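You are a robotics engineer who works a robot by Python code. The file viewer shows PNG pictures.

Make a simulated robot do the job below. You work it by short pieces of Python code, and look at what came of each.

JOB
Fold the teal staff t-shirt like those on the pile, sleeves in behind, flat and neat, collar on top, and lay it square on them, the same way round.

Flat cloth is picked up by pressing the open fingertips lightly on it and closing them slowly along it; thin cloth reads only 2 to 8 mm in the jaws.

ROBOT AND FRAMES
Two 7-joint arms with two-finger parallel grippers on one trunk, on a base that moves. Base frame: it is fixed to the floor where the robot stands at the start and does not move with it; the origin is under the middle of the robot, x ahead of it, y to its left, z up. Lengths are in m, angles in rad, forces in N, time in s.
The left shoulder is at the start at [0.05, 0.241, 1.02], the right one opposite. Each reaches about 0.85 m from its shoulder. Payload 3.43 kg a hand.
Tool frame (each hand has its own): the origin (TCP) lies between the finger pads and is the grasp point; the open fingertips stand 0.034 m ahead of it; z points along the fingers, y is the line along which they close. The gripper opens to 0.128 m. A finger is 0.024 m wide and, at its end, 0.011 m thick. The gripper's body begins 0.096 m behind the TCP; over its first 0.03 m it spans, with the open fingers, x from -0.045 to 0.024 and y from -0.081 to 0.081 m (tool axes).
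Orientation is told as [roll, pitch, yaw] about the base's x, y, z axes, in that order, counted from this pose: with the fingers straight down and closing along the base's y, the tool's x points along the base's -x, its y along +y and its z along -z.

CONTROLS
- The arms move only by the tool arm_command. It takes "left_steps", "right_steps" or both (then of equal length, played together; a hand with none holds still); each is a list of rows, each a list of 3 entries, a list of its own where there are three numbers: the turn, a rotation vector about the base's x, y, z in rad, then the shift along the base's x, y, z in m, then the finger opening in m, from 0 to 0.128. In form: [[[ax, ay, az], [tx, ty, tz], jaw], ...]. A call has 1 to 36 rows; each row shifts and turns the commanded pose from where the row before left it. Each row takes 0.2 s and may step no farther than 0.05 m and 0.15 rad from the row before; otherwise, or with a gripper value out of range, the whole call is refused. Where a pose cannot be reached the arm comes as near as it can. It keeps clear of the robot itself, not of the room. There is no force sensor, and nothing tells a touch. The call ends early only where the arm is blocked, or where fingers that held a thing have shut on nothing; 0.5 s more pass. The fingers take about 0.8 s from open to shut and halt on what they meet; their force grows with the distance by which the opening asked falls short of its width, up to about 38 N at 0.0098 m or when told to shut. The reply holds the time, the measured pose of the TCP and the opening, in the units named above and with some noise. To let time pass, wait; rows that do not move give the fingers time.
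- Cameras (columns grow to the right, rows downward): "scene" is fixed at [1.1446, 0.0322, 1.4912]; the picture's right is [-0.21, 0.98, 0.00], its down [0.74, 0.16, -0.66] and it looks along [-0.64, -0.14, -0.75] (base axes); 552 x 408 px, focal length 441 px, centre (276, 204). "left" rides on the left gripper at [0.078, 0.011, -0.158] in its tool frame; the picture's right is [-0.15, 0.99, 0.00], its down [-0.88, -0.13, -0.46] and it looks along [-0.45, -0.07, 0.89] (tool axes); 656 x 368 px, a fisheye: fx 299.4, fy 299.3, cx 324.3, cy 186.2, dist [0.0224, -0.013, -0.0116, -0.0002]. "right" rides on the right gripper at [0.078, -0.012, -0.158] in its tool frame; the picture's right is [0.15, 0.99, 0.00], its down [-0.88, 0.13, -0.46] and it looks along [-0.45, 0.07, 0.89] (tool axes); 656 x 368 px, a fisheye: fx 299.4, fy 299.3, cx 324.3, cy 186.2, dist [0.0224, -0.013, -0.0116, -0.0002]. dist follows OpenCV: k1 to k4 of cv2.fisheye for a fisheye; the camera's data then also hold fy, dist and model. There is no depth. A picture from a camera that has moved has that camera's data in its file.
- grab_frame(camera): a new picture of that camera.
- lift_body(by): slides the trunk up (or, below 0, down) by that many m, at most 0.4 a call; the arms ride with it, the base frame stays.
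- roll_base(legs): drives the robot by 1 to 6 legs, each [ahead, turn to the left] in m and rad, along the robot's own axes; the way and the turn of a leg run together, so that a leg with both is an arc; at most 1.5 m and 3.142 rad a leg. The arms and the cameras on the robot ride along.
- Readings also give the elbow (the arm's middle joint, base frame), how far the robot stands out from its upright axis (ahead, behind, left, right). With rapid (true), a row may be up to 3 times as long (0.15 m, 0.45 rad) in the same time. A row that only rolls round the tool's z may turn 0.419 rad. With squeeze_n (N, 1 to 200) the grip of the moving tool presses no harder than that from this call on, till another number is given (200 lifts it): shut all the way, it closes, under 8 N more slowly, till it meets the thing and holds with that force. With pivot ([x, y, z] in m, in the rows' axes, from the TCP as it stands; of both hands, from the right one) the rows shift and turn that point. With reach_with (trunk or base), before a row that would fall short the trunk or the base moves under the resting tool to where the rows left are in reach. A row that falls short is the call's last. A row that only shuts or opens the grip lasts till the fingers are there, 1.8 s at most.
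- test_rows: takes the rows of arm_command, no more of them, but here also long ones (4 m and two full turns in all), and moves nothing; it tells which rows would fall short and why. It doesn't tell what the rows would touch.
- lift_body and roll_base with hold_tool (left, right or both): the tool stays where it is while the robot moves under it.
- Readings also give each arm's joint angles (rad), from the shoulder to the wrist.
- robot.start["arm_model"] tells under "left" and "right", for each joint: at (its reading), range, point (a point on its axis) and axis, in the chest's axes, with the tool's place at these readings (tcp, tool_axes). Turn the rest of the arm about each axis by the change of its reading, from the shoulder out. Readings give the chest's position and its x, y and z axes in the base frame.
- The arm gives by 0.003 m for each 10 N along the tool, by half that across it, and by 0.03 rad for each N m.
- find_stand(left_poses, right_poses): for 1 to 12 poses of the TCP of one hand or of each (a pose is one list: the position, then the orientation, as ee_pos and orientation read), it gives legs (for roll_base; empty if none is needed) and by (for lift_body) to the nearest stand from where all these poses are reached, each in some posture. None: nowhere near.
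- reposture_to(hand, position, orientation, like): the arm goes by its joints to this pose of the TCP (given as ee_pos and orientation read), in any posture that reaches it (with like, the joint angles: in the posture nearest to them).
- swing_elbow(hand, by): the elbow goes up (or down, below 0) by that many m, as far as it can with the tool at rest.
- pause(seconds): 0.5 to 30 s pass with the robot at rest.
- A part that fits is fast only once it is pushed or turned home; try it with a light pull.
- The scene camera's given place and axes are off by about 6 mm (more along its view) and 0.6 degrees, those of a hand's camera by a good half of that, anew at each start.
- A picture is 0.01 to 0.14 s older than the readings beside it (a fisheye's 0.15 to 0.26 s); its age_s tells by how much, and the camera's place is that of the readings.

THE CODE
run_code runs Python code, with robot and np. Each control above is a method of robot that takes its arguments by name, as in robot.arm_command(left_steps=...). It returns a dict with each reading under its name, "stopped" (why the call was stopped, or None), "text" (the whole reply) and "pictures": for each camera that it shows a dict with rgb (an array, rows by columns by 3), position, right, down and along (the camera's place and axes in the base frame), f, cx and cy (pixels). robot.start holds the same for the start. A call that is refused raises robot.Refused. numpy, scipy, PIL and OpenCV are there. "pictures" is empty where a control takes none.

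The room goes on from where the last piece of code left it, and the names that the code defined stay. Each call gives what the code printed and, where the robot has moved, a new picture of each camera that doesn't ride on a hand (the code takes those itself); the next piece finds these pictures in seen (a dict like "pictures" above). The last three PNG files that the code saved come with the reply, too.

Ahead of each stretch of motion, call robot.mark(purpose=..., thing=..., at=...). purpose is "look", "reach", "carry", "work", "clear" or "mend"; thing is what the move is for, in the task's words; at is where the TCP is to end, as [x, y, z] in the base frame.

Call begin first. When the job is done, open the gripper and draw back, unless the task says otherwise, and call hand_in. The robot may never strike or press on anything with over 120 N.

Request:
begin()

```text
The code runs in /workdir/runs/start0.
clock: 0.0
left_ee_pos: [0.2968, 0.0732, 1.0468]
left_orientation: [-0.002, 0.0, 0.004]
left_finger_gap: 0.1279
left_joint angles: [2.409, 0.473, -1.595, 1.857, -0.75, 1.693, -1.71]
left_elbow: [0.241, 0.364, 1.231]
right_ee_pos: [0.3615, -0.2513, 1.0011]
right_orientation: [0.0, 0.0, 0.0]
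right_finger_gap: 0.1279
right_joint angles: [2.545, 0.922, -2.026, 1.932, -0.932, 1.716, -2.218]
right_elbow: [0.171, -0.477, 1.182]
trunk travel left (down, up): [-0.191, 0.21]
robot x, y, heading: [0.0024, -0.0013, -0.001]
stands out: [0.41, 0.28, 0.42, 0.55]
chest position: [-0.0, 0.0, 1.0199]
chest axes: [[1.0, 0.0, 0.0], [0.0, 1.0, 0.0], [0.0, 0.0, 1.0]]
at 0 s; pictures: scene
```

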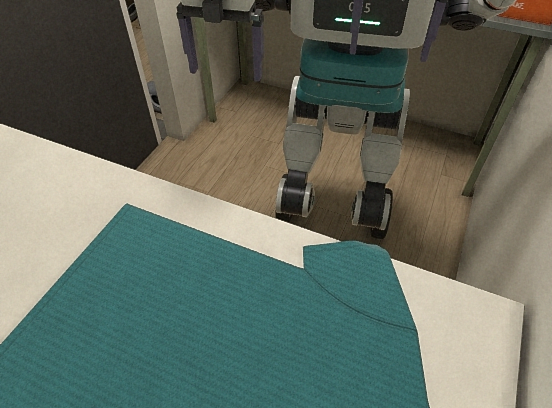

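```python
from PIL import Image
import json
print(robot.start.keys())
for k,v in robot.start.items():
    if k not in('pictures','text'): print(k, v)
pics={}
for c in ['scene','left','right']:
    r=robot.grab_frame(camera=c)
    p=r['pictures'][c]; pics[c]=p
    print(c,{k:v for k,v in p.items() if k!='rgb'})
    Image.fromarray(p['rgb']).resize((p['rgb'].shape[1]*2,p['rgb'].shape[0]*2),Image.LANCZOS).save(c+'.png')
```

```text
dict_keys(['stopped', 'text', 'clock', 'left_ee_pos', 'left_orientation', 'left_finger_gap', 'left_joint angles', 'left_elbow', 'right_ee_pos', 'right_orientation', 'right_finger_gap', 'right_joint angles', 'right_elbow', 'trunk travel left (down, up)', 'robot x, y, heading', 'stands out', 'chest position', 'chest axes', 'pictures', 'arm_model'])
stopped None
clock 0.0
left_ee_pos [0.2968, 0.0732, 1.0468]
left_orientation [-0.002, 0.0, 0.004]
left_finger_gap 0.1279
left_joint angles [2.409, 0.473, -1.595, 1.857, -0.75, 1.693, -1.71]
left_elbow [0.241, 0.364, 1.231]
right_ee_pos [0.3615, -0.2513, 1.0011]
right_orientation [0.0, 0.0, 0.0]
right_finger_gap 0.1279
right_joint angles [2.545, 0.922, -2.026, 1.932, -0.932, 1.716, -2.218]
right_elbow [0.171, -0.477, 1.182]
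trunk travel left (down, up) [-0.191, 0.21]
robot x, y, heading [0.0024, -0.0013, -0.001]
stands out [0.41, 0.28, 0.42, 0.55]
chest position [-0.0, 0.0, 1.0199]
chest axes [[1.0, 0.0, 0.0], [0.0, 1.0, 0.0], [0.0, 0.0, 1.0]]
arm_model {'left': {'at': [2.40873, 0.47229, -1.59471, 1.85616, -0.75049, 1.69279, -1.7099], 'range': [[-1.15192, 2.96706], [-0.40143, 2.56563], [-2.56563, 2.56563], [0.03491, 2.51327], [-2.86234, 2.86234], [-2.00713, 2.00713], [-3.00197, 3.00197]], 'point': [[0.05, 0.1767, 0.0], [0.05, 0.2411, 0.0], [0.1054, 0.2835, 0.0616], [0.2411, 0.3644, 0.2116], [0.2679, 0.2738, 0.2379], [0.2967, 0.0734, 0.2629], [0.2967, 0.0733, 0.2079]], 'axis': [[0.0, -1.0, 0.0], [-0.7432, 0.0, 0.669], [-0.5958, -0.4549, -0.6619], [0.7358, 0.0213, -0.6769], [-0.1412, 0.9824, -0.1226], [0.9898, 0.1423, -0.0001], [0.0, 0.0009, 1.0]], 'slides': [False, False, False, False, False, False, False], 'tcp': [0.2967, 0.0732, 0.0269], 'tool_axes': [[-1.0, -0.0036, 0.0], [-0.0036, 1.0, -0.0009], [0.0, -0.0009, -1.0]]}, 'right': {'at': [2.54486, 0.92153, -2.02685, 1.93208, -0.93253, 1.71566, -2.21814], 'range': [[-1.15192, 2.96706], [-0.40143, 2.56563], [-2.56563, 2.56563], [0.03491, 2.51327], [-2.86234, 2.86234], [-2.00713, 2.00713], [-3.00197, 3.00197]], 'point': [[0.05, -0.1768, 0.0], [0.05, -0.2412, 0.0], [0.0816, -0.3152, 0.0465], [0.1706, -0.4772, 0.1619], [0.2397, -0.4125, 0.1876], [0.3614, -0.2515, 0.2172], [0.3614, -0.2514, 0.1622]], 'axis': [[0.0, -1.0, 0.0], [0.8272, 0.0, -0.5619], [0.3398, -0.7965, 0.5001], [-0.5455, 0.2663, 0.7947], [0.5966, 0.7894, 0.145], [-0.7978, 0.6029, 0.0], [0.0004, 0.0006, -1.0]], 'slides': [False, False, False, False, False, False, False], 'tcp': [0.3615, -0.2513, -0.0188], 'tool_axes': [[-1.0, -0.0002, -0.0004], [-0.0002, 1.0, 0.0006], [0.0004, 0.0006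, -1.0]]}}
scene {'position': array([1.1446, 0.0322, 1.4912]), 'right': array([-0.2099,  0.9777,  0.    ]), 'down': array([ 0.7367,  0.1581, -0.6575]), 'along': array([-0.6429, -0.138 , -0.7534]), 'f': 440.7, 'cx': 276.0, 'cy': 204.0, 'age_s': 0.018}
left {'position': array([0.2195, 0.0853, 1.2057]), 'right': array([ 1.422e-01,  9.898e-01, -7.000e-04]), 'down': array([ 0.8808, -0.1263,  0.4563]), 'along': array([ 0.4515, -0.0655, -0.8899]), 'f': 299.4, 'cx': 324.3, 'cy': 186.2, 'fy': 299.3, 'dist': array([ 0.0224, -0.013 , -0.0116, -0.0002]), 'model': 'fisheye', 'age_s': 0.195}
right {'position': array([ 0.2836, -0.2626,  1.1587]), 'right': array([-1.473e-01,  9.891e-01,  5.000e-04]), 'down': array([0.88  , 0.1308, 0.4565]), 'along': array([ 0.4515,  0.0677, -0.8897]), 'f': 299.4, 'cx': 324.3, 'cy': 186.2, 'fy': 299.3, 'dist': array([ 0.0224, -0.013 , -0.0116, -0.0002]), 'model': 'fisheye', 'age_s': 0.164}
at 0 s; pictures: scene.png, left.png, right.png
```

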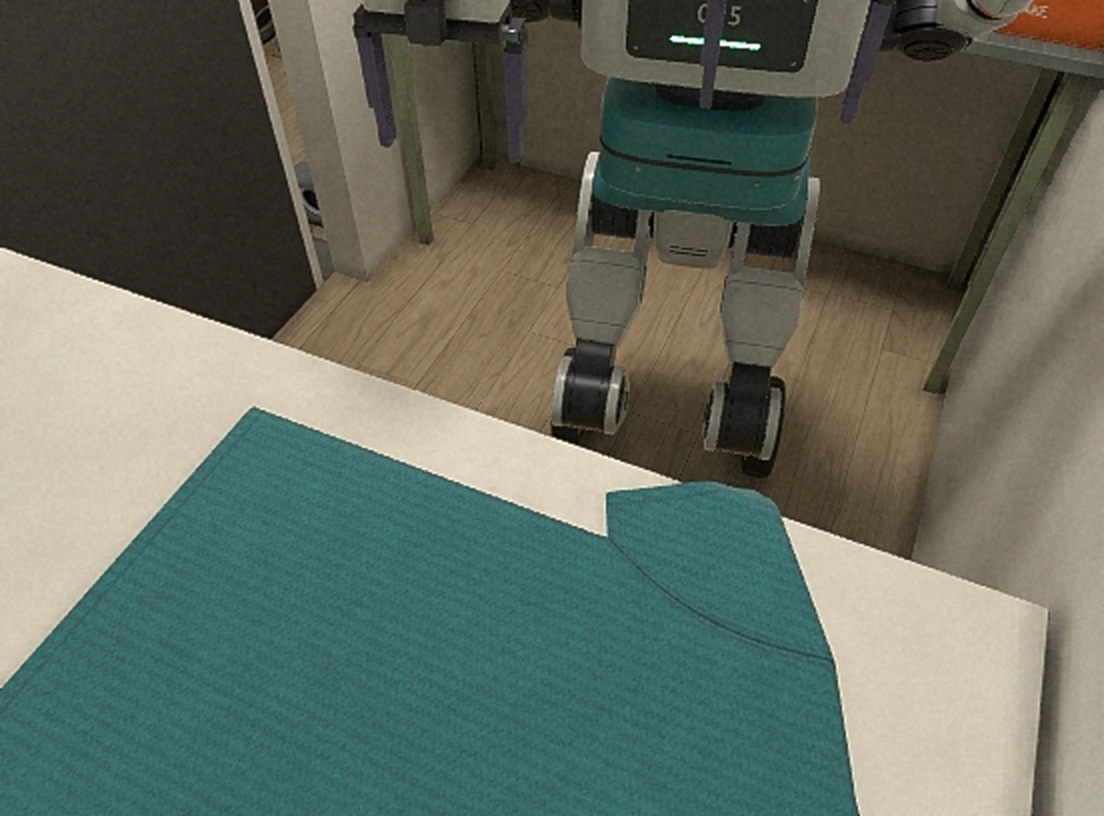

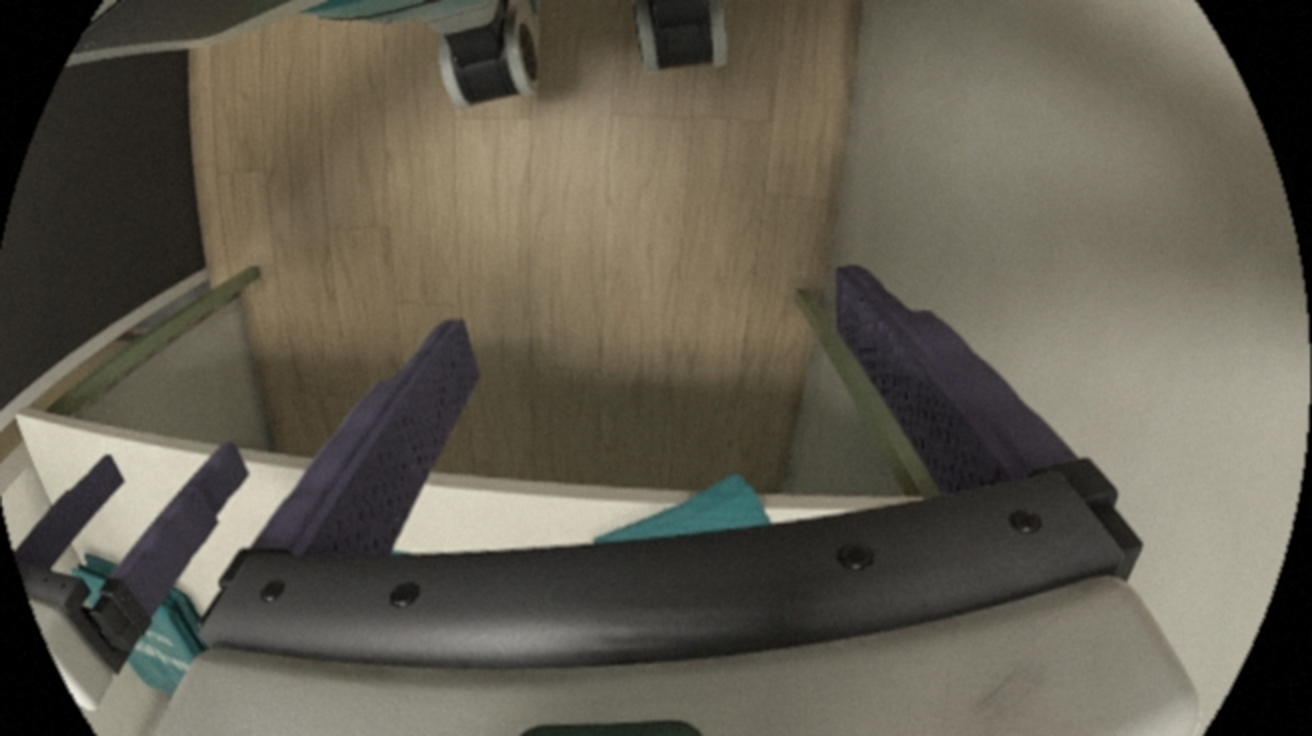

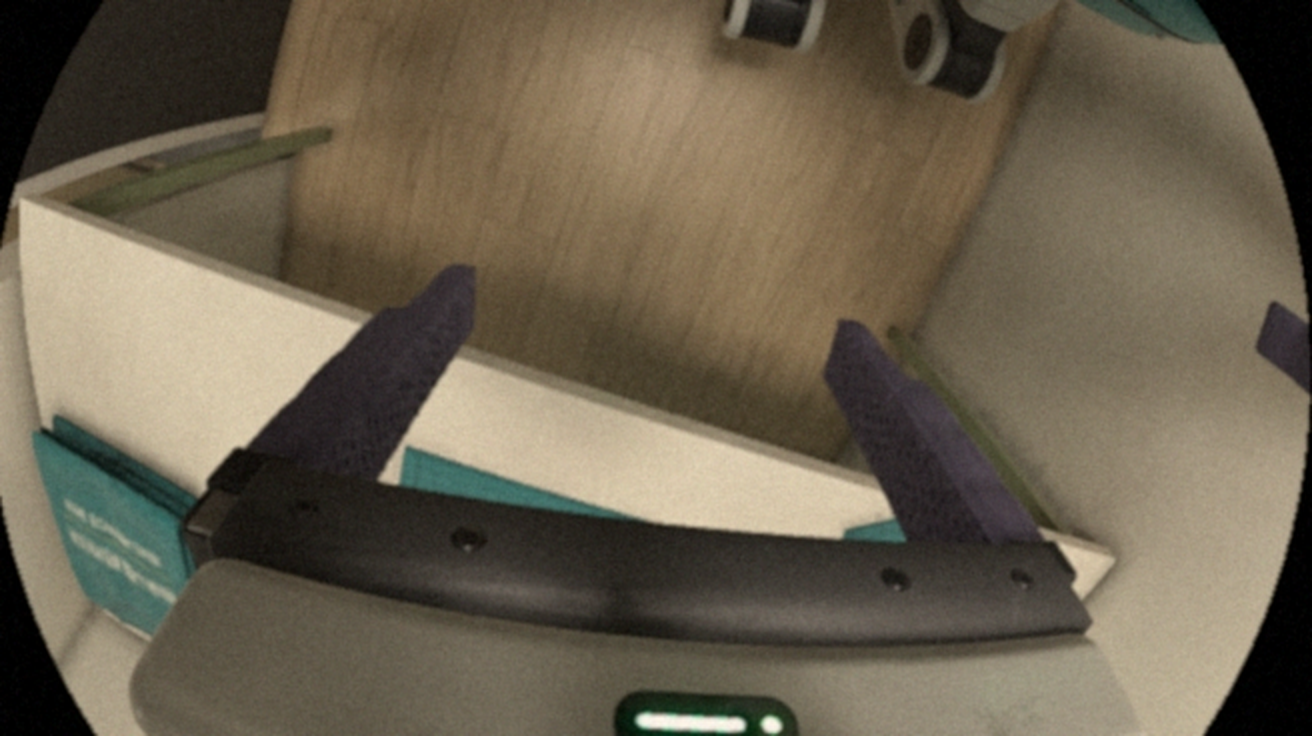

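```python
import cv2
from scipy.spatial.transform import Rotation as Rot
def ray(p,u,v):
    if p.get('model')=='fisheye':
        K=np.array([[p['f'],0,p['cx']],[0,p['fy'],p['cy']],[0,0,1.]])
        xd=(u-p['cx'])/p['f']; yd=(v-p['cy'])/p['fy']; rd=np.hypot(xd,yd); th=rd; k=p['dist']
        for i in range(20):
            f=th*(1+k[0]*th**2+k[1]*th**4+k[2]*th**6+k[3]*th**8)-rd
            df=1+3*k[0]*th**2+5*k[1]*th**4+7*k[2]*th**6+9*k[3]*th**8
            th-=f/df
        s=np.sin(th)/max(rd,1e-9)
        d=np.array([xd*s,yd*s,np.cos(th)])
    else:
        d=np.array([(u-p['cx'])/p['f'],(v-p['cy'])/p['f'],1.])
    w=d[0]*np.array(p['right'])+d[1]*np.array(p['down'])+d[2]*np.array(p['along'])
    return np.array(p['position']),w/np.linalg.norm(w)
def onz(p,u,v,z):
    o,d=ray(p,u,v); return o+d*(z-o[2])/d[2]
def proj(p,X):
    X=np.asarray(X,float)-np.array(p['position'])
    x=X@np.array(p['right']);y=X@np.array(p['down']);z=X@np.array(p['along'])
    if p.get('model')=='fisheye':
        r=np.hypot(x,y); th=np.arctan2(r,z);k=p['dist']
        td=th*(1+k[0]*th**2+k[1]*th**4+k[2]*th**6+k[3]*th**8)
        s=td/np.maximum(r,1e-9)
        return np.stack([p['cx']+p['f']*x*s,p['cy']+p['fy']*y*s],-1),th<1.25
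    return np.stack([p['cx']+p['f']*x/z,p['cy']+p['f']*y/z],-1),z>0
def tri(obs):
    A=np.zeros((3,3));b=np.zeros(3);R=[]
    for p,u,v in obs:
        o,d=ray(p,u,v);M=np.eye(3)-np.outer(d,d);A+=M;b+=M@o;R.append((o,M))
    X=np.linalg.solve(A,b)
    return X,[round(float(np.linalg.norm(M@(X-o))),4) for o,M in R]
S,L,R_=pics['scene'],pics['left'],pics['right']
print('hem corner',tri([(S,127,203.5),(R_,203.5,224)]))
print('table corner L',tri([(S,524,304),(R_,557,277)]))
print('table corner R',tri([(L,9,207),(R_,10,100)]))
print('sleeve',tri([(S,303.5,246.5),(R_,423,264.5),(L,297,270)]))
```

```text
hem corner (array([ 0.58767971, -0.4243796 ,  0.75961196]), [0.0008, 0.0008])
table corner L (array([0.66055237, 0.39602712, 0.74963437]), [0.0045, 0.0045])
table corner R (array([ 0.38972135, -0.98468164,  0.72653081]), [0.0023, 0.0023])
sleeve (array([ 0.6218511 , -0.02623966,  0.76108593]), [0.0032, 0.0024, 0.0031])
at 0 s; pictures: none, as the robot has not moved
```

```python
def ortho(p,z,x0=0.3,x1=1.5,y0=-1.2,y1=0.6,res=0.002,grid=True,yaw=0,org=(0,0)):
    # picture: up = +x, left = +y (in frame turned by yaw)
    xs=np.arange(x1,x0,-res); ys=np.arange(y1,y0,-res)
    X,Y=np.meshgrid(xs,ys,indexing='ij')
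    c,s=np.cos(yaw),np.sin(yaw)
    P=np.stack([org[0]+c*X-s*Y,org[1]+s*X+c*Y,np.full_like(X,z)],-1)
    uv,ok=proj(p,P)
    im=cv2.remap(np.ascontiguousarray(p['rgb']),uv[...,0].astype(np.float32),uv[...,1].astype(np.float32),cv2.INTER_CUBIC)
    im[~ok]=0
    if grid:
        im=im.copy();ov=im.copy()
        for x in np.arange(np.ceil(x0*10)/10,x1,0.1):
            r=int(round((x1-x)/res));cv2.line(ov,(0,r),(im.shape[1],r),(255,255,0),1)
        for y in np.arange(np.ceil(y0*10)/10,y1,0.1):
            cc=int(round((y1-y)/res));cv2.line(ov,(cc,0),(cc,im.shape[0]),(255,255,0),1)
        im=cv2.addWeighted(im,0.7,ov,0.3,0)
        for x in np.arange(np.ceil(x0*10)/10,x1,0.1):
            r=int(round((x1-x)/res));cv2.putText(im,'%.1f'%x,(2,r-2),0,0.4,(255,60,60),1)
        for y in np.arange(np.ceil(y0*10)/10,y1,0.1):
            cc=int(round((y1-y)/res));cv2.putText(im,'%.1f'%y,(cc+2,12),0,0.4,(255,60,60),1)
    return im
Image.fromarray(ortho(S,0.756)).save('a.png')
Image.fromarray(ortho(R_,0.756)).save('b.png')
Image.fromarray(ortho(L,0.756)).save('c.png')
```

```text
at 0 s; pictures: a.png, b.png, c.png
```

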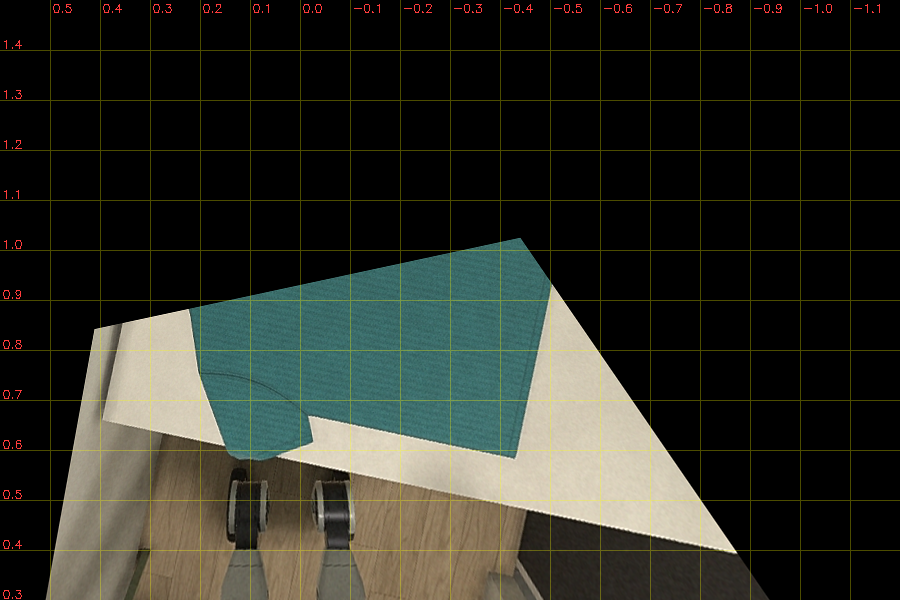

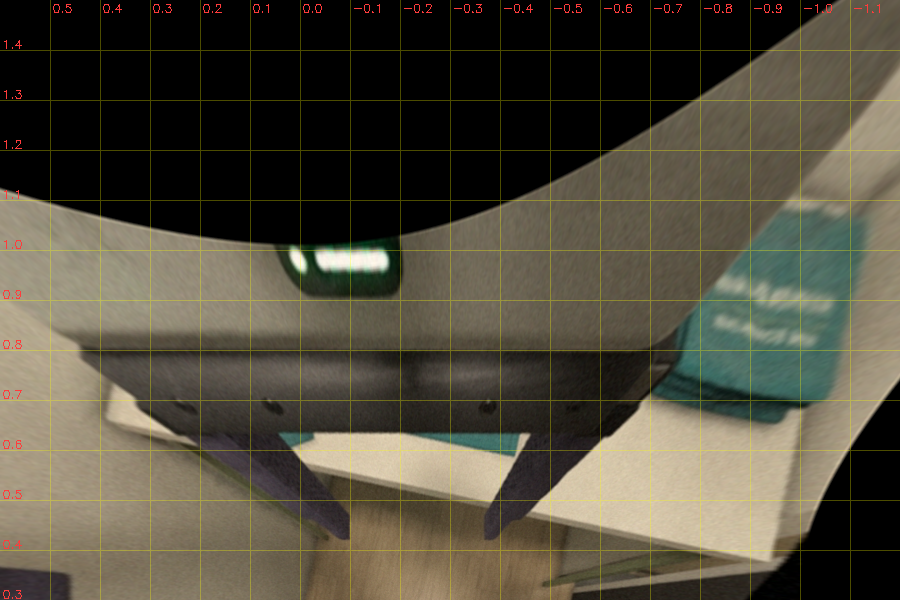

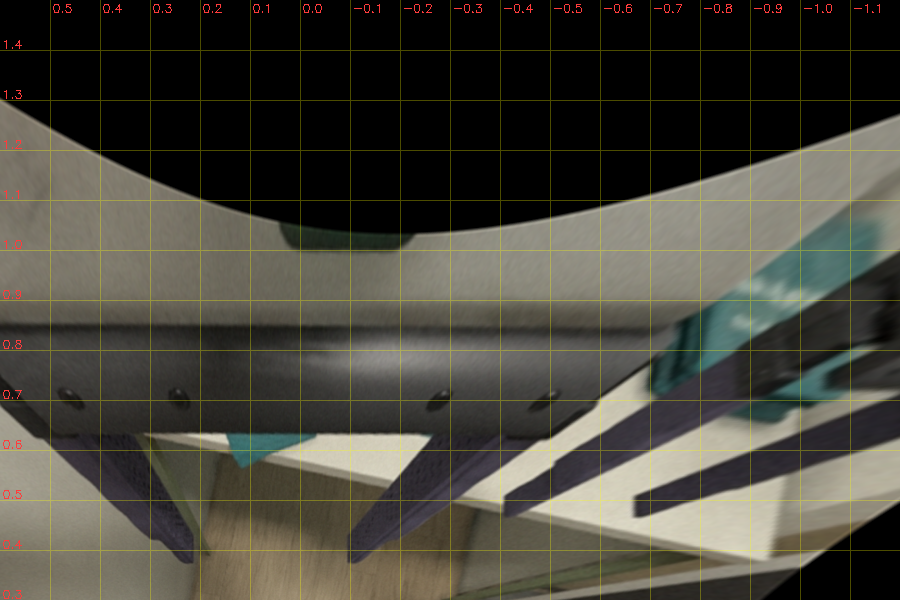

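```python
YAW=np.radians(-11.4)
ims=[ortho(p,0.0,x0=-1.0,x1=1.4,y0=-1.5,y1=0.9,res=0.003,yaw=YAW) for p in (S,R_,L)]
for n,i in zip('abc',ims): Image.fromarray(i).save(n+'.png')
```

```text
at 0 s; pictures: a.png, b.png, c.png
```

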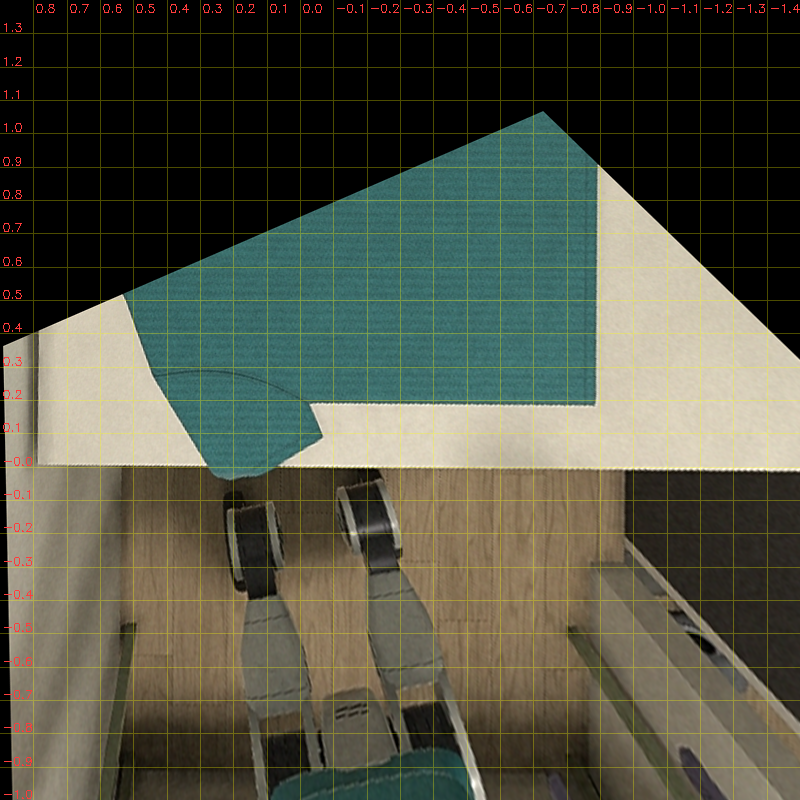

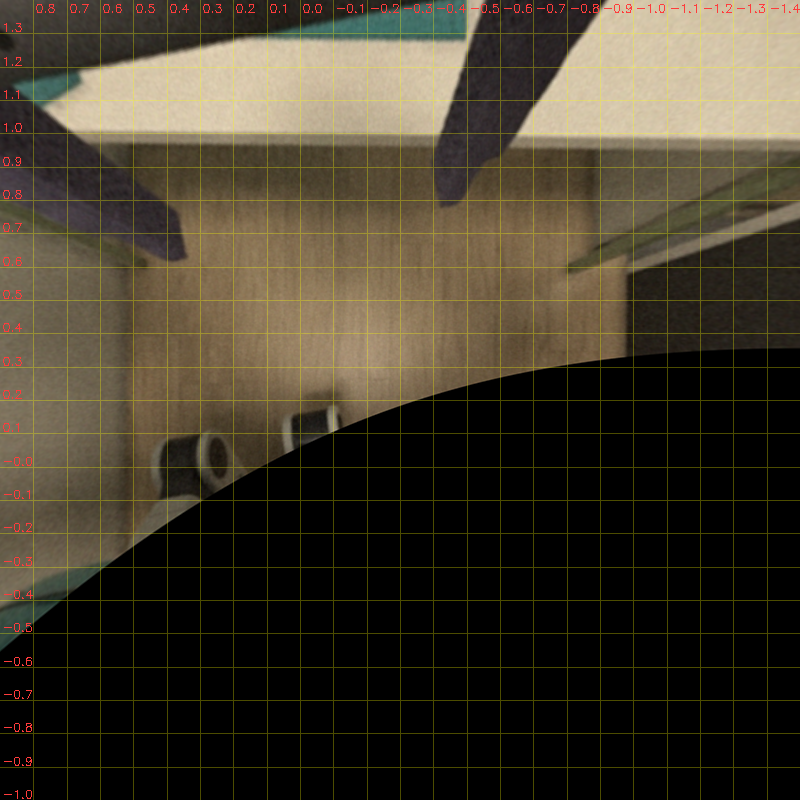

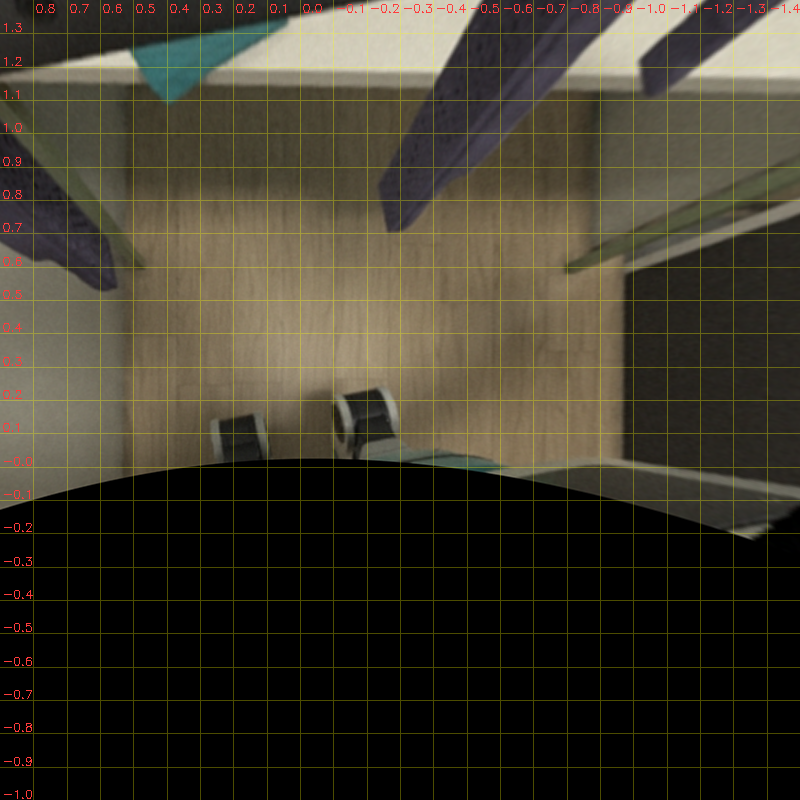

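```python
YAW=np.radians(-11.6)
RT=Rot.from_euler('z',YAW)
def W(u,v,z): return RT.apply([u,v,z])
def T(p): return RT.inv().apply(p)
def ori(roll=0,pitch=0,yaw=0):  # degrees, in table axes
    return RT*Rot.from_euler('xyz',np.radians([roll,pitch,yaw]))
last=dict(robot.start)
def meas(h,r=None):
    r=r or last
    return np.array(r[h+'_ee_pos'],float),Rot.from_euler('xyz',r[h+'_orientation']),float(r[h+'_finger_gap'])
cmd={h:[*meas(h)[:2],0.128] for h in('left','right')}
def resync():
    for h in cmd:
        p,R,_=meas(h);cmd[h][0]=p;cmd[h][1]=R
def show(r=None):
    r=r or last
    for h in('left','right'):
        p,R,g=meas(h,r)
        print(h,'T',T(p).round(4),'rpy',np.degrees((RT.inv()*R).as_euler('xyz')).round(1),'gap',g,'err',(p-cmd[h][0]).round(4),'elbow',T(r[h+'_elbow']).round(2),'q',r[h+'_joint angles'])
    b=r['robot x, y, heading']
    print('base',T([b[0],b[1],0])[:2].round(3),round(np.degrees(b[2]-YAW),1),'chest',r['chest position'],'out',r['stands out'],'clock',r['clock'],'stopped',r['stopped'])
def torows(h,poses):
    p,R,_=cmd[h];rows=[]
    for q,Q,j in poses:
        rows.append([[float(x) for x in (Q*R.inv()).as_rotvec()],[float(x) for x in(np.array(q)-p)],float(np.clip(j,0,0.128))]);p=np.array(q);R=Q
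    return rows
def line(a,b,n,ease=True):
    out=[];rv=(b[1]*a[1].inv()).as_rotvec()
    for i in range(1,n+1):
        s=i/n
        if ease: s=0.5*s+0.5*(0.5-0.5*np.cos(np.pi*s))
        out.append([np.array(a[0])+(np.array(b[0])-a[0])*s,Rot.from_rotvec(rv*s)*a[1],a[2]+(b[2]-a[2])*s])
    return out
def nneed(a,b,v=0.036,w=0.11):
    return max(1,int(np.ceil(max(np.linalg.norm(np.array(b[0])-a[0])/v,(b[1]*a[1].inv()).magnitude()/w))))
def play(left=None,right=None,test=False,**kw):
    global last
    P={h:x for h,x in(('left',left),('right',right)) if x}
    n=max(len(x) for x in P.values())
    for h in P: P[h]=list(P[h])+[P[h][-1]]*(n-len(P[h]))
    if test:
        r=robot.test_rows(**{h+'_steps':torows(h,P[h]) for h in P});print(r['text']);return r
    for i in range(0,n,36):
        r=robot.arm_command(**{h+'_steps':torows(h,P[h][i:i+36]) for h in P},**kw)
        last=r
        for h in P: cmd[h]=list(P[h][i:i+36][-1])
        if r['stopped'] or 'short' in r['text']:
            print(r['text']);break
    return r
def goto(left=None,right=None,n=None,**kw):
    G={h:x for h,x in(('left',left),('right',right)) if x}
    n=n or max(nneed(cmd[h],G[h]) for h in G)
    return play(**{h:line(cmd[h],G[h],n) for h in G},**kw)
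def grab(c,name=None,scale=2):
    p=robot.grab_frame(camera=c)['pictures'][c]
    if name: Image.fromarray(p['rgb']).resize((p['rgb'].shape[1]*scale,p['rgb'].shape[0]*scale),Image.LANCZOS).save(name)
    return p
show()
gl=[W(0.42,0.16,1.20),ori(0,-35,0),0.128]; gr=[W(0.47,-0.33,1.18),ori(0,-35,-15),0.128]
goto(gl,gr,test=True)
```

```text
left T [0.276  0.1314 1.0468] rpy [-0.1  0.  11.8] gap 0.1279 err [0. 0. 0.] elbow [0.16 0.41 1.23] q [2.409, 0.473, -1.595, 1.857, -0.75, 1.693, -1.71]
right T [ 0.4046 -0.1735  1.0011] rpy [ 0.   0.  11.6] gap 0.1279 err [0. 0. 0.] elbow [ 0.26 -0.43  1.18] q [2.545, 0.922, -2.026, 1.932, -0.932, 1.716, -2.218]
base [ 0.003 -0.001] 11.5 chest [-0.0, 0.0, 1.0199] out [0.41, 0.28, 0.42, 0.55] clock 0.0 stopped None
every row is in reach
at 0 s; pictures: scene
```

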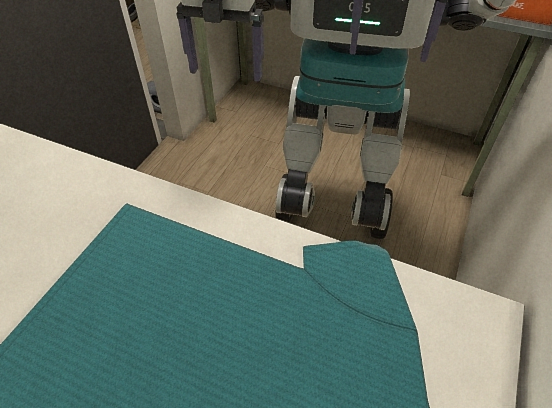

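```python
gr=[W(0.50,-0.30,1.20),ori(0,-35,-8),0.128]
robot.mark(purpose='look',thing='the pile and the teal staff t-shirt',at=gr[0].tolist())
goto(right=gr); show()
R1=grab('right','a.png')
Image.fromarray(ortho(R1,0.756,x0=0.4,x1=1.5,y0=-1.0,y1=0.6,res=0.0015,yaw=YAW)).save('b.png')
```

```text
left T [0.276  0.1314 1.0468] rpy [-0.1  0.  11.8] gap 0.1279 err [0. 0. 0.] elbow [0.16 0.41 1.23] q [2.409, 0.473, -1.595, 1.855, -0.75, 1.693, -1.71]
right T [ 0.5001 -0.3002  1.2003] rpy [ -0.  -35.   -7.9] gap 0.1279 err [ 0.     -0.0002  0.0003] elbow [ 0.21 -0.45  1.2 ] q [2.822, 0.965, -1.962, 1.55, -1.379, 1.848, -2.354]
base [ 0.003 -0.001] 11.5 chest [0.0001, 0.0001, 1.0197] out [0.48, 0.28, 0.42, 0.55] clock 2.2 stopped None
at 2 s; pictures: scene, a.png, b.png
```

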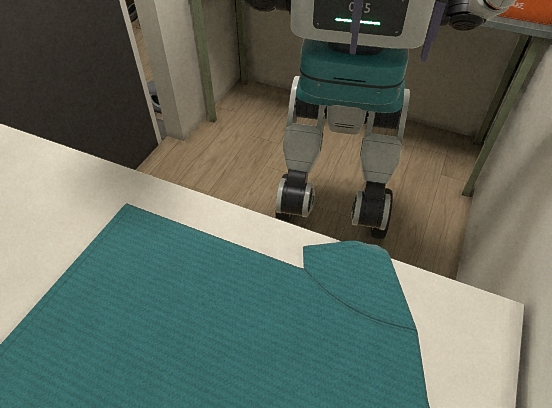

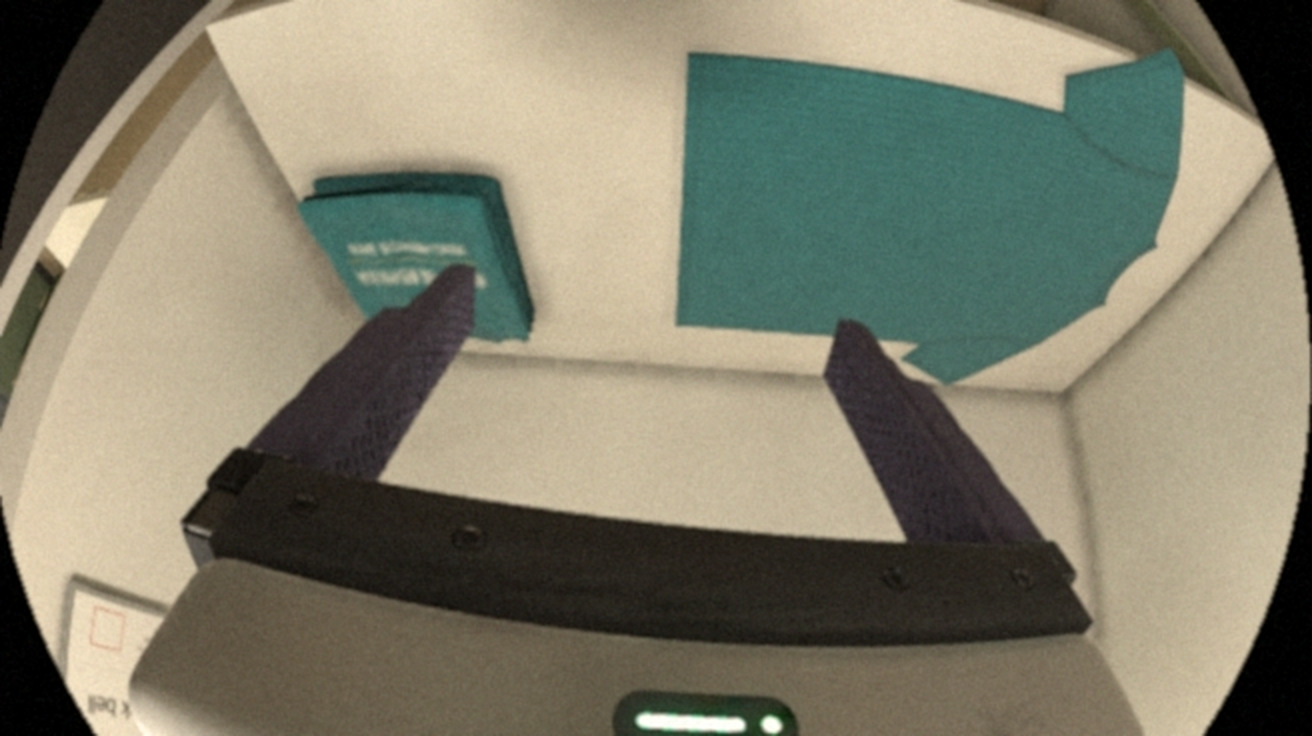

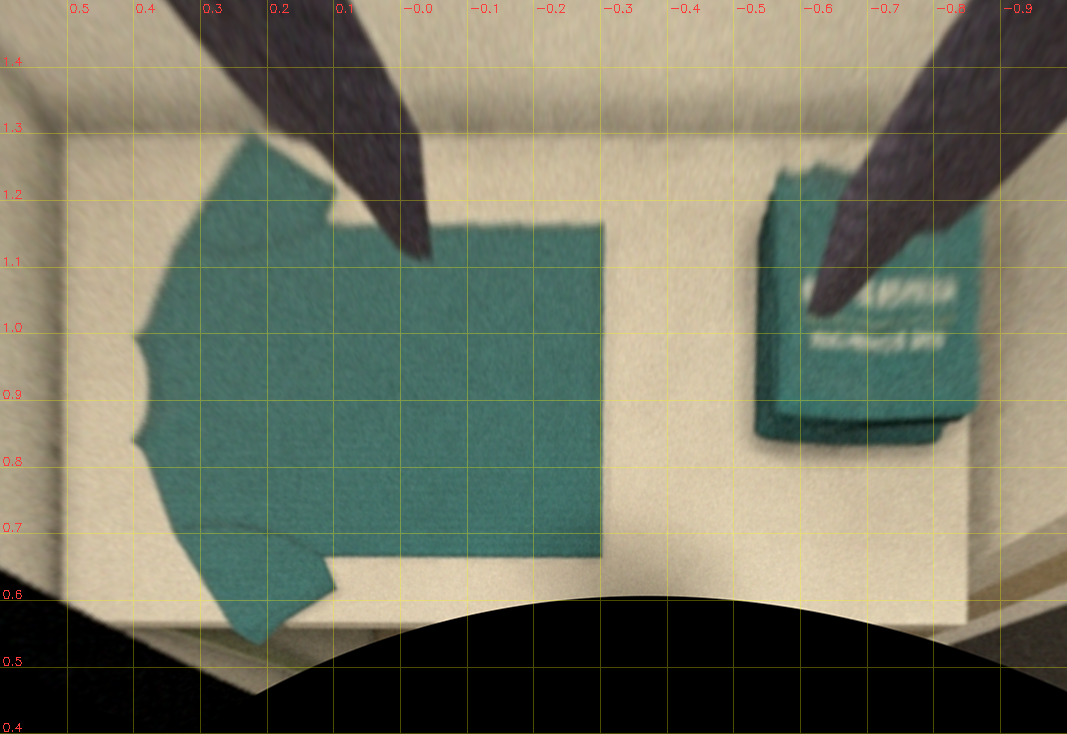

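```python
def grabavg(c,n=8):
    ps=[robot.grab_frame(camera=c)['pictures'][c] for i in range(n)]
    p=dict(ps[-1]);p['rgb']=np.mean([q['rgb'].astype(float) for q in ps],0).round().astype(np.uint8);return p
def crop(p,x0,y0,x1,y1,s,name):
    im=cv2.resize(p['rgb'][y0:y1,x0:x1],None,fx=s,fy=s,interpolation=cv2.INTER_CUBIC)
    for x in range((x0+9)//10*10,x1,10):
        X=int((x-x0+0.5)*s);cv2.line(im,(X,0),(X,6),(255,0,0),1);cv2.putText(im,str(x),(X-10,18),0,0.35,(255,0,0),1)
    for y in range((y0+9)//10*10,y1,10):
        Y=int((y-y0+0.5)*s);cv2.line(im,(0,Y),(6,Y),(255,0,0),1);cv2.putText(im,str(y),(8,Y+4),0,0.35,(255,0,0),1)
    Image.fromarray(im).save(name)
R1=grabavg('right',12)
crop(R1,135,70,285,190,7,'a.png')
crop(R_,5,195,125,330,7,'b.png')
```

```text
at 2 s; pictures: a.png, b.png
```

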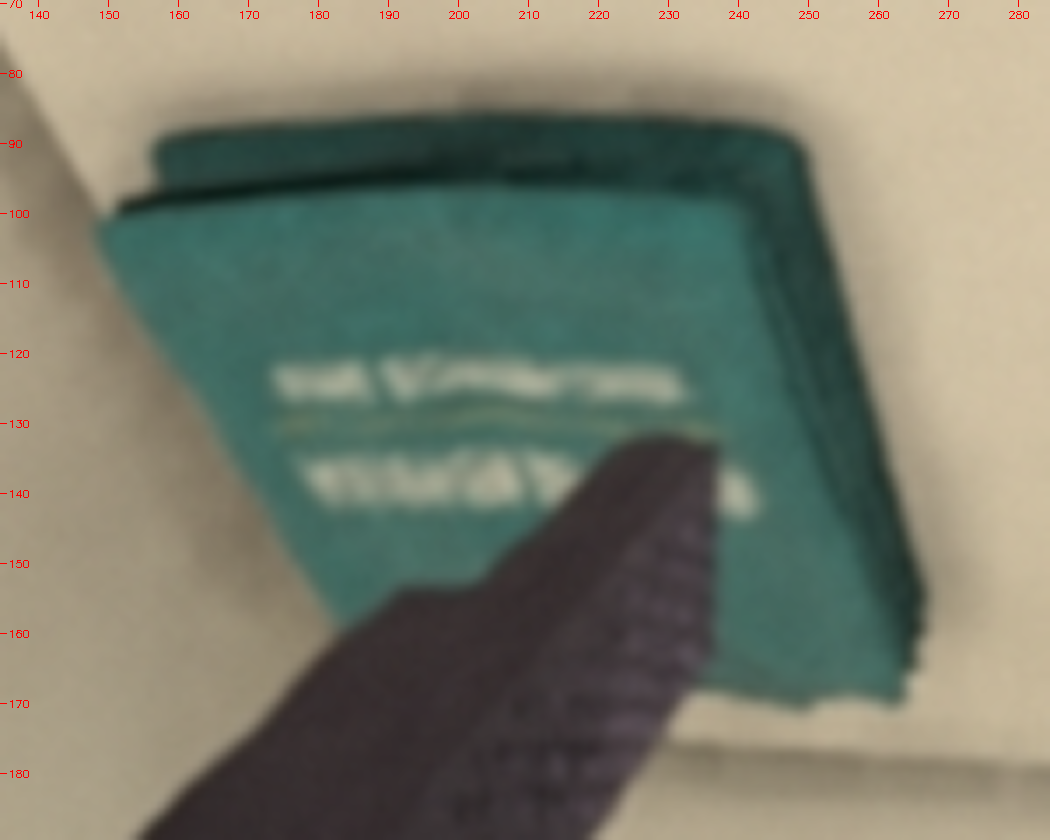

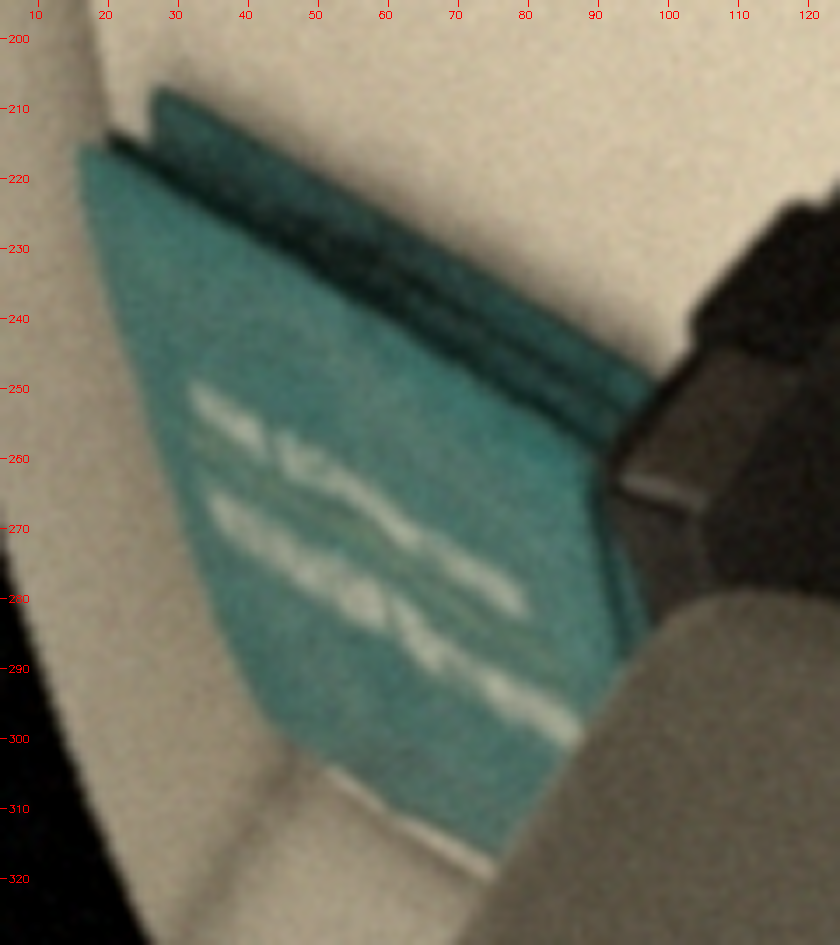

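```python
for nm,o in dict(topR=[(R1,148.3,101),(R_,16,215.5)],topL=[(R1,240.5,98.5),(R_,89,261)],botR=[(R1,156.5,89),(R_,26.5,207)],txt=[(R1,174,123),(R_,32.5,250.5)],txt2=[(R1,232,125.5),(R_,80,282)],hem=[(R1,344.5,26.5),(R_,203.5,224),(S,127,203.5)],
   armp=[(R1,532,56),(S,304,268.5)],slv=[(R1,533,37.5),(S,303.5,246.5)],sh=[(R1,588,88),(S,417,330)],tc=[(R1,103.5,13),(R_,10,100)]).items():
    X,e=tri(o);print(nm,T(X).round(4),e)
Image.fromarray(ortho(R1,0.805,x0=0.7,x1=1.3,y0=-0.95,y1=-0.4,res=0.0007,yaw=YAW)).save('a.png')
Image.fromarray(ortho(S,0.757,x0=0.5,x1=1.15,y0=-0.45,y1=0.55,res=0.001,yaw=YAW)).save('b.png')
```

```text
topR [ 0.8368 -0.8125  0.7986] [0.0006, 0.0006]
topL [ 0.8357 -0.5381  0.8022] [0.0001, 0.0001]
botR [ 0.8291 -0.7992  0.7611] [0.0011, 0.0011]
txt [ 0.9306 -0.7696  0.8   ] [0.0006, 0.0006]
txt2 [ 0.9396 -0.5896  0.8006] [0.0011, 0.0011]
hem [ 0.6619 -0.2984  0.7599] [0.0024, 0.0005, 0.002]
armp [0.6624 0.1196 0.7577] [0.0031, 0.0031]
slv [0.6144 0.0993 0.7581] [0.0036, 0.0036]
sh [0.7025 0.3476 0.7557] [0.0055, 0.0055]
tc [ 0.5681 -0.8554  0.7466] [0.0017, 0.0017]
at 2 s; pictures: a.png, b.png
```

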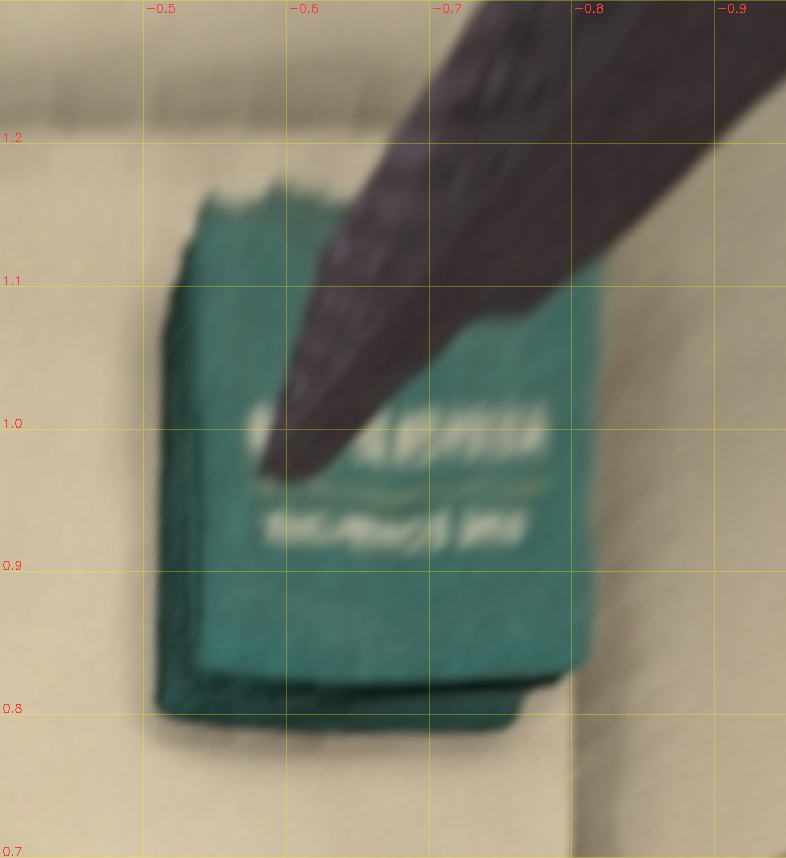

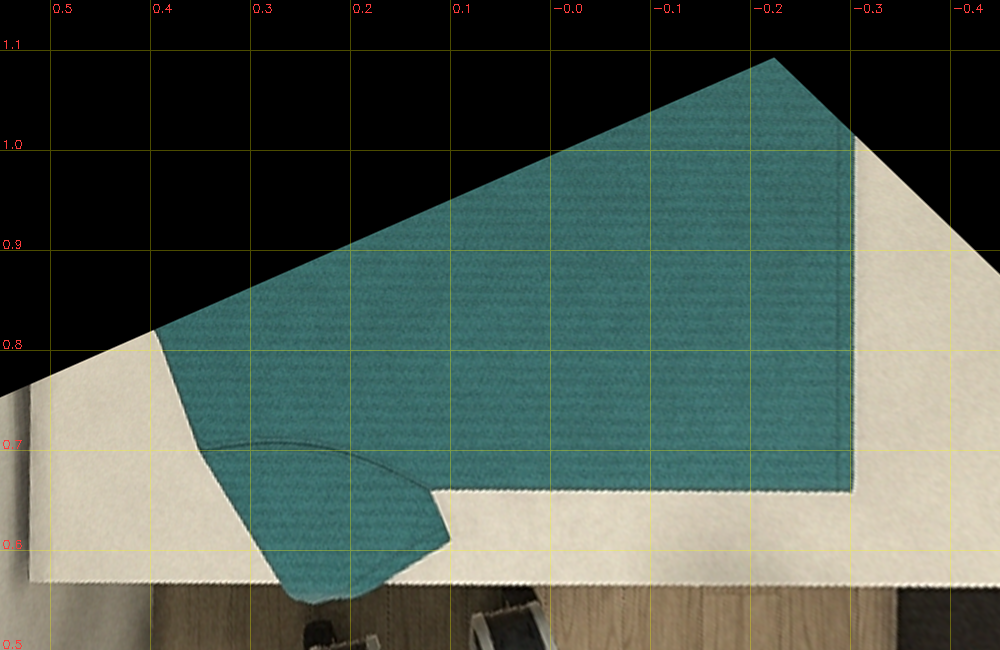

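```python
crop(S,270,0,460,250,4,'a.png'); crop(L,20,0,400,70,3,'b.png'); crop(R_,340,0,640,70,4,'c.png')
def xz(p,u,v):
    o,d=ray(p,u,v);return o[[0,2]],d[[0,2]]
def inter(a,b):
    t=np.linalg.solve(np.array([a[1],-b[1]]).T,b[0]-a[0]);return a[0]+a[1]*t[0]
print(inter(xz(S,355,44),xz(L,60,27)))
print(inter(xz(S,350,107),xz(L,210,10)),inter(xz(S,350,107),xz(R_,590,20)))
for z in (0.6,0.65,0.7,0.75,0.8,0.85,0.9):
    print(z,onz(S,355,44,z).round(3),onz(S,350,107,z).round(3),onz(S,352,62,z).round(3),onz(L,210,10,z).round(3),onz(R_,590,20,z).round(3))
```

```text
[0.10661979 0.92765434]
[0.13381256 0.75902069] [0.08959007 0.72698745]
0.6 [-0.497 -0.003  0.6  ] [-0.086  0.02   0.6  ] [-0.364 -0.001  0.6  ] [ 0.103 -0.129  0.6  ] [0.033 0.342 0.6  ]
0.65 [-0.405 -0.001  0.65 ] [-0.017  0.02   0.65 ] [-0.279  0.001  0.65 ] [ 0.113 -0.111  0.65 ] [0.055 0.288 0.65 ]
0.7 [-0.313  0.001  0.7  ] [0.052 0.021 0.7  ] [-0.194  0.002  0.7  ] [ 0.122 -0.093  0.7  ] [0.077 0.234 0.7  ]
0.75 [-0.221  0.003  0.75 ] [0.121 0.022 0.75 ] [-0.11   0.004  0.75 ] [ 0.132 -0.076  0.75 ] [0.1   0.179 0.75 ]
0.8 [-0.129  0.005  0.8  ] [0.19  0.022 0.8  ] [-0.025  0.006  0.8  ] [ 0.142 -0.058  0.8  ] [0.122 0.125 0.8  ]
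0.85 [-0.036  0.007  0.85 ] [0.259 0.023 0.85 ] [0.059 0.008 0.85 ] [ 0.151 -0.04   0.85 ] [0.145 0.071 0.85 ]
0.9 [0.056 0.009 0.9  ] [0.328 0.024 0.9  ] [0.144 0.01  0.9  ] [ 0.161 -0.023  0.9  ] [0.167 0.017 0.9  ]
at 2 s; pictures: a.png, b.png, c.png
```

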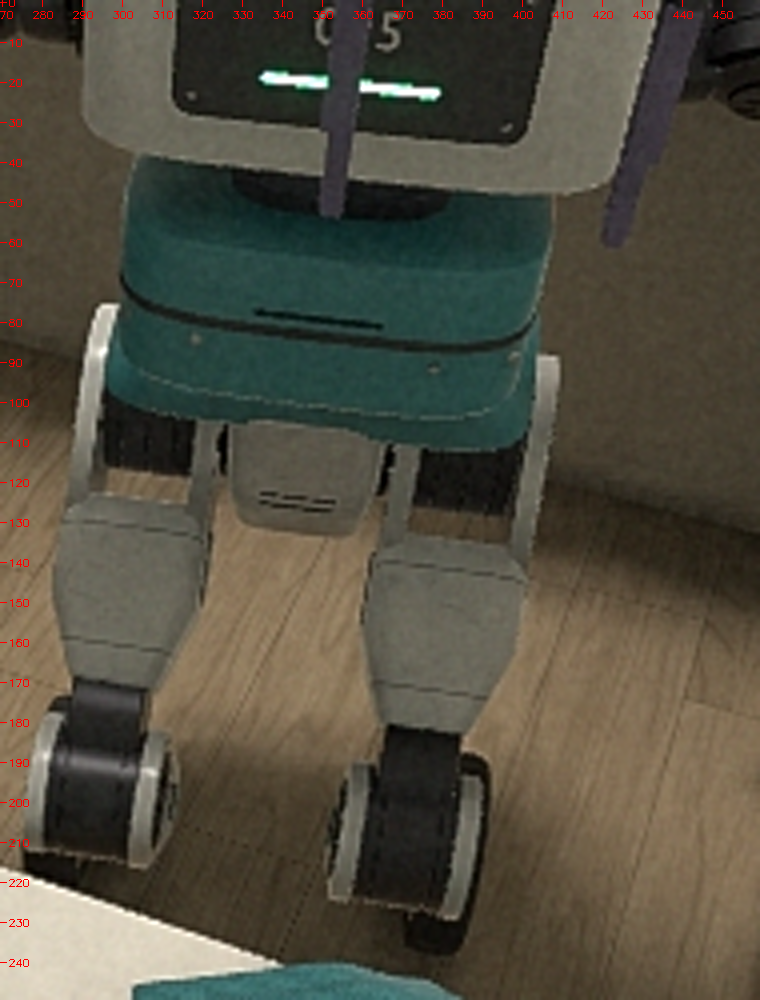

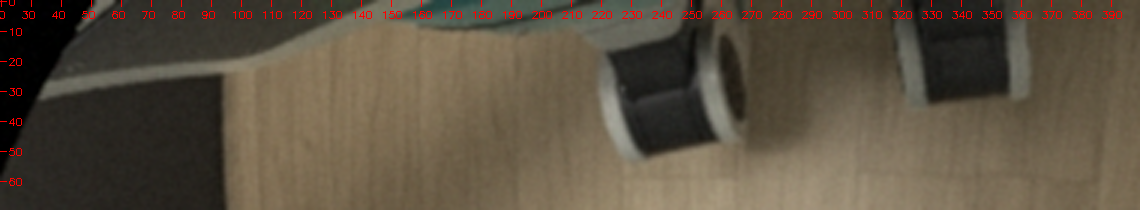

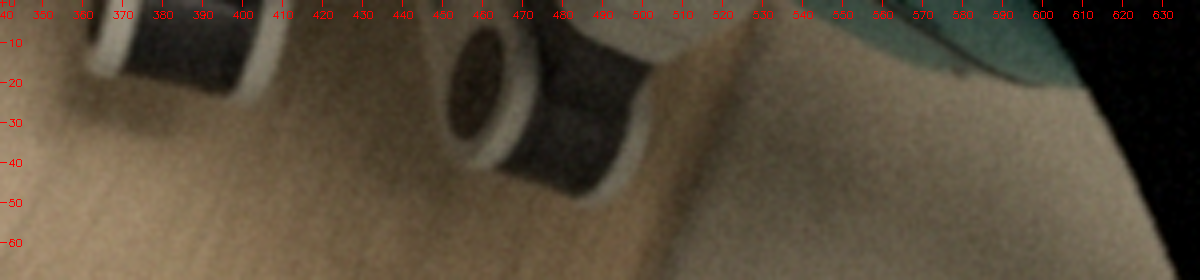

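```python
from scipy.optimize import least_squares
AM=robot.start['arm_model']
R0=Rot.from_matrix(np.diag([-1.,1,-1]))
def fk(h,q):
    m=AM[h];R=np.eye(3);t=np.zeros(3);pts=[]
    for i in range(7):
        a=np.array(m['axis'][i]);a/=np.linalg.norm(a);p=np.array(m['point'][i])
        pts.append(R@p+t)
        Ri=cv2.Rodrigues(a*(q[i]-m['at'][i]))[0]
        t=R@(p-Ri@p)+t;R=R@Ri
    return R@np.array(m['tcp'])+t,R@np.array(m['tool_axes']).T,pts
def ik(h,pT,RTab,base,q0,wreg=0.01):
    # pT table coords, RTab: Rot as from ori(); base=(u,v,heading deg,chest z)
    Rb=Rot.from_euler('z',np.radians(base[2]));c=np.array([base[0],base[1],base[3]])
    p=Rb.inv().apply(np.array(pT)-c);M=(Rb.inv()*RT.inv()*RTab*R0).as_matrix()
    rg=np.array(AM[h]['range']);q0=np.clip(q0,rg[:,0]+0.031,rg[:,1]-0.031)
    def f(q):
        x,Rm,_=fk(h,q);return np.r_[(x-p)*10,cv2.Rodrigues(Rm@M.T)[0].ravel()*3,wreg*(q-q0)]
    s=least_squares(f,q0,bounds=(rg[:,0]+0.03,rg[:,1]-0.03));x,Rm,pts=fk(h,s.x)
    return s.x,np.linalg.norm(x-p),np.linalg.norm(s.fun[3:6])/3,Rb.apply(pts[3])+c
def chain(h,seq,base,q=None):
    q=np.array(last[h+'_joint angles']) if q is None else q
    for p,o in seq:
        q,e,er,el=ik(h,p,o if isinstance(o,Rot) else ori(*o),base,q)
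        print(h,np.round(p,3),'' if isinstance(o,Rot) else o,'err %.3f %.2f'%(e,er),'elbow',el.round(2),'q',q.round(2))
    return q
print(fk('right',last['right_joint angles'])[0]+[0,0,1.02],last['right_ee_pos'])
X,e=tri([(L,369,238),(R1,585.5,24.5)]);print('tip',T(X),e)
crop(L,330,225,410,275,10,'a.png');crop(R1,520,10,610,70,10,'b.png');crop(S,295,225,405,285,9,'c.png')
```

```text
[ 0.42952788 -0.39455836  1.20055207] [0.4295, -0.3946, 1.2003]
tip [0.54284016 0.23466312 0.73848819] [0.0024, 0.0024]
at 2 s; pictures: a.png, b.png, c.png
```

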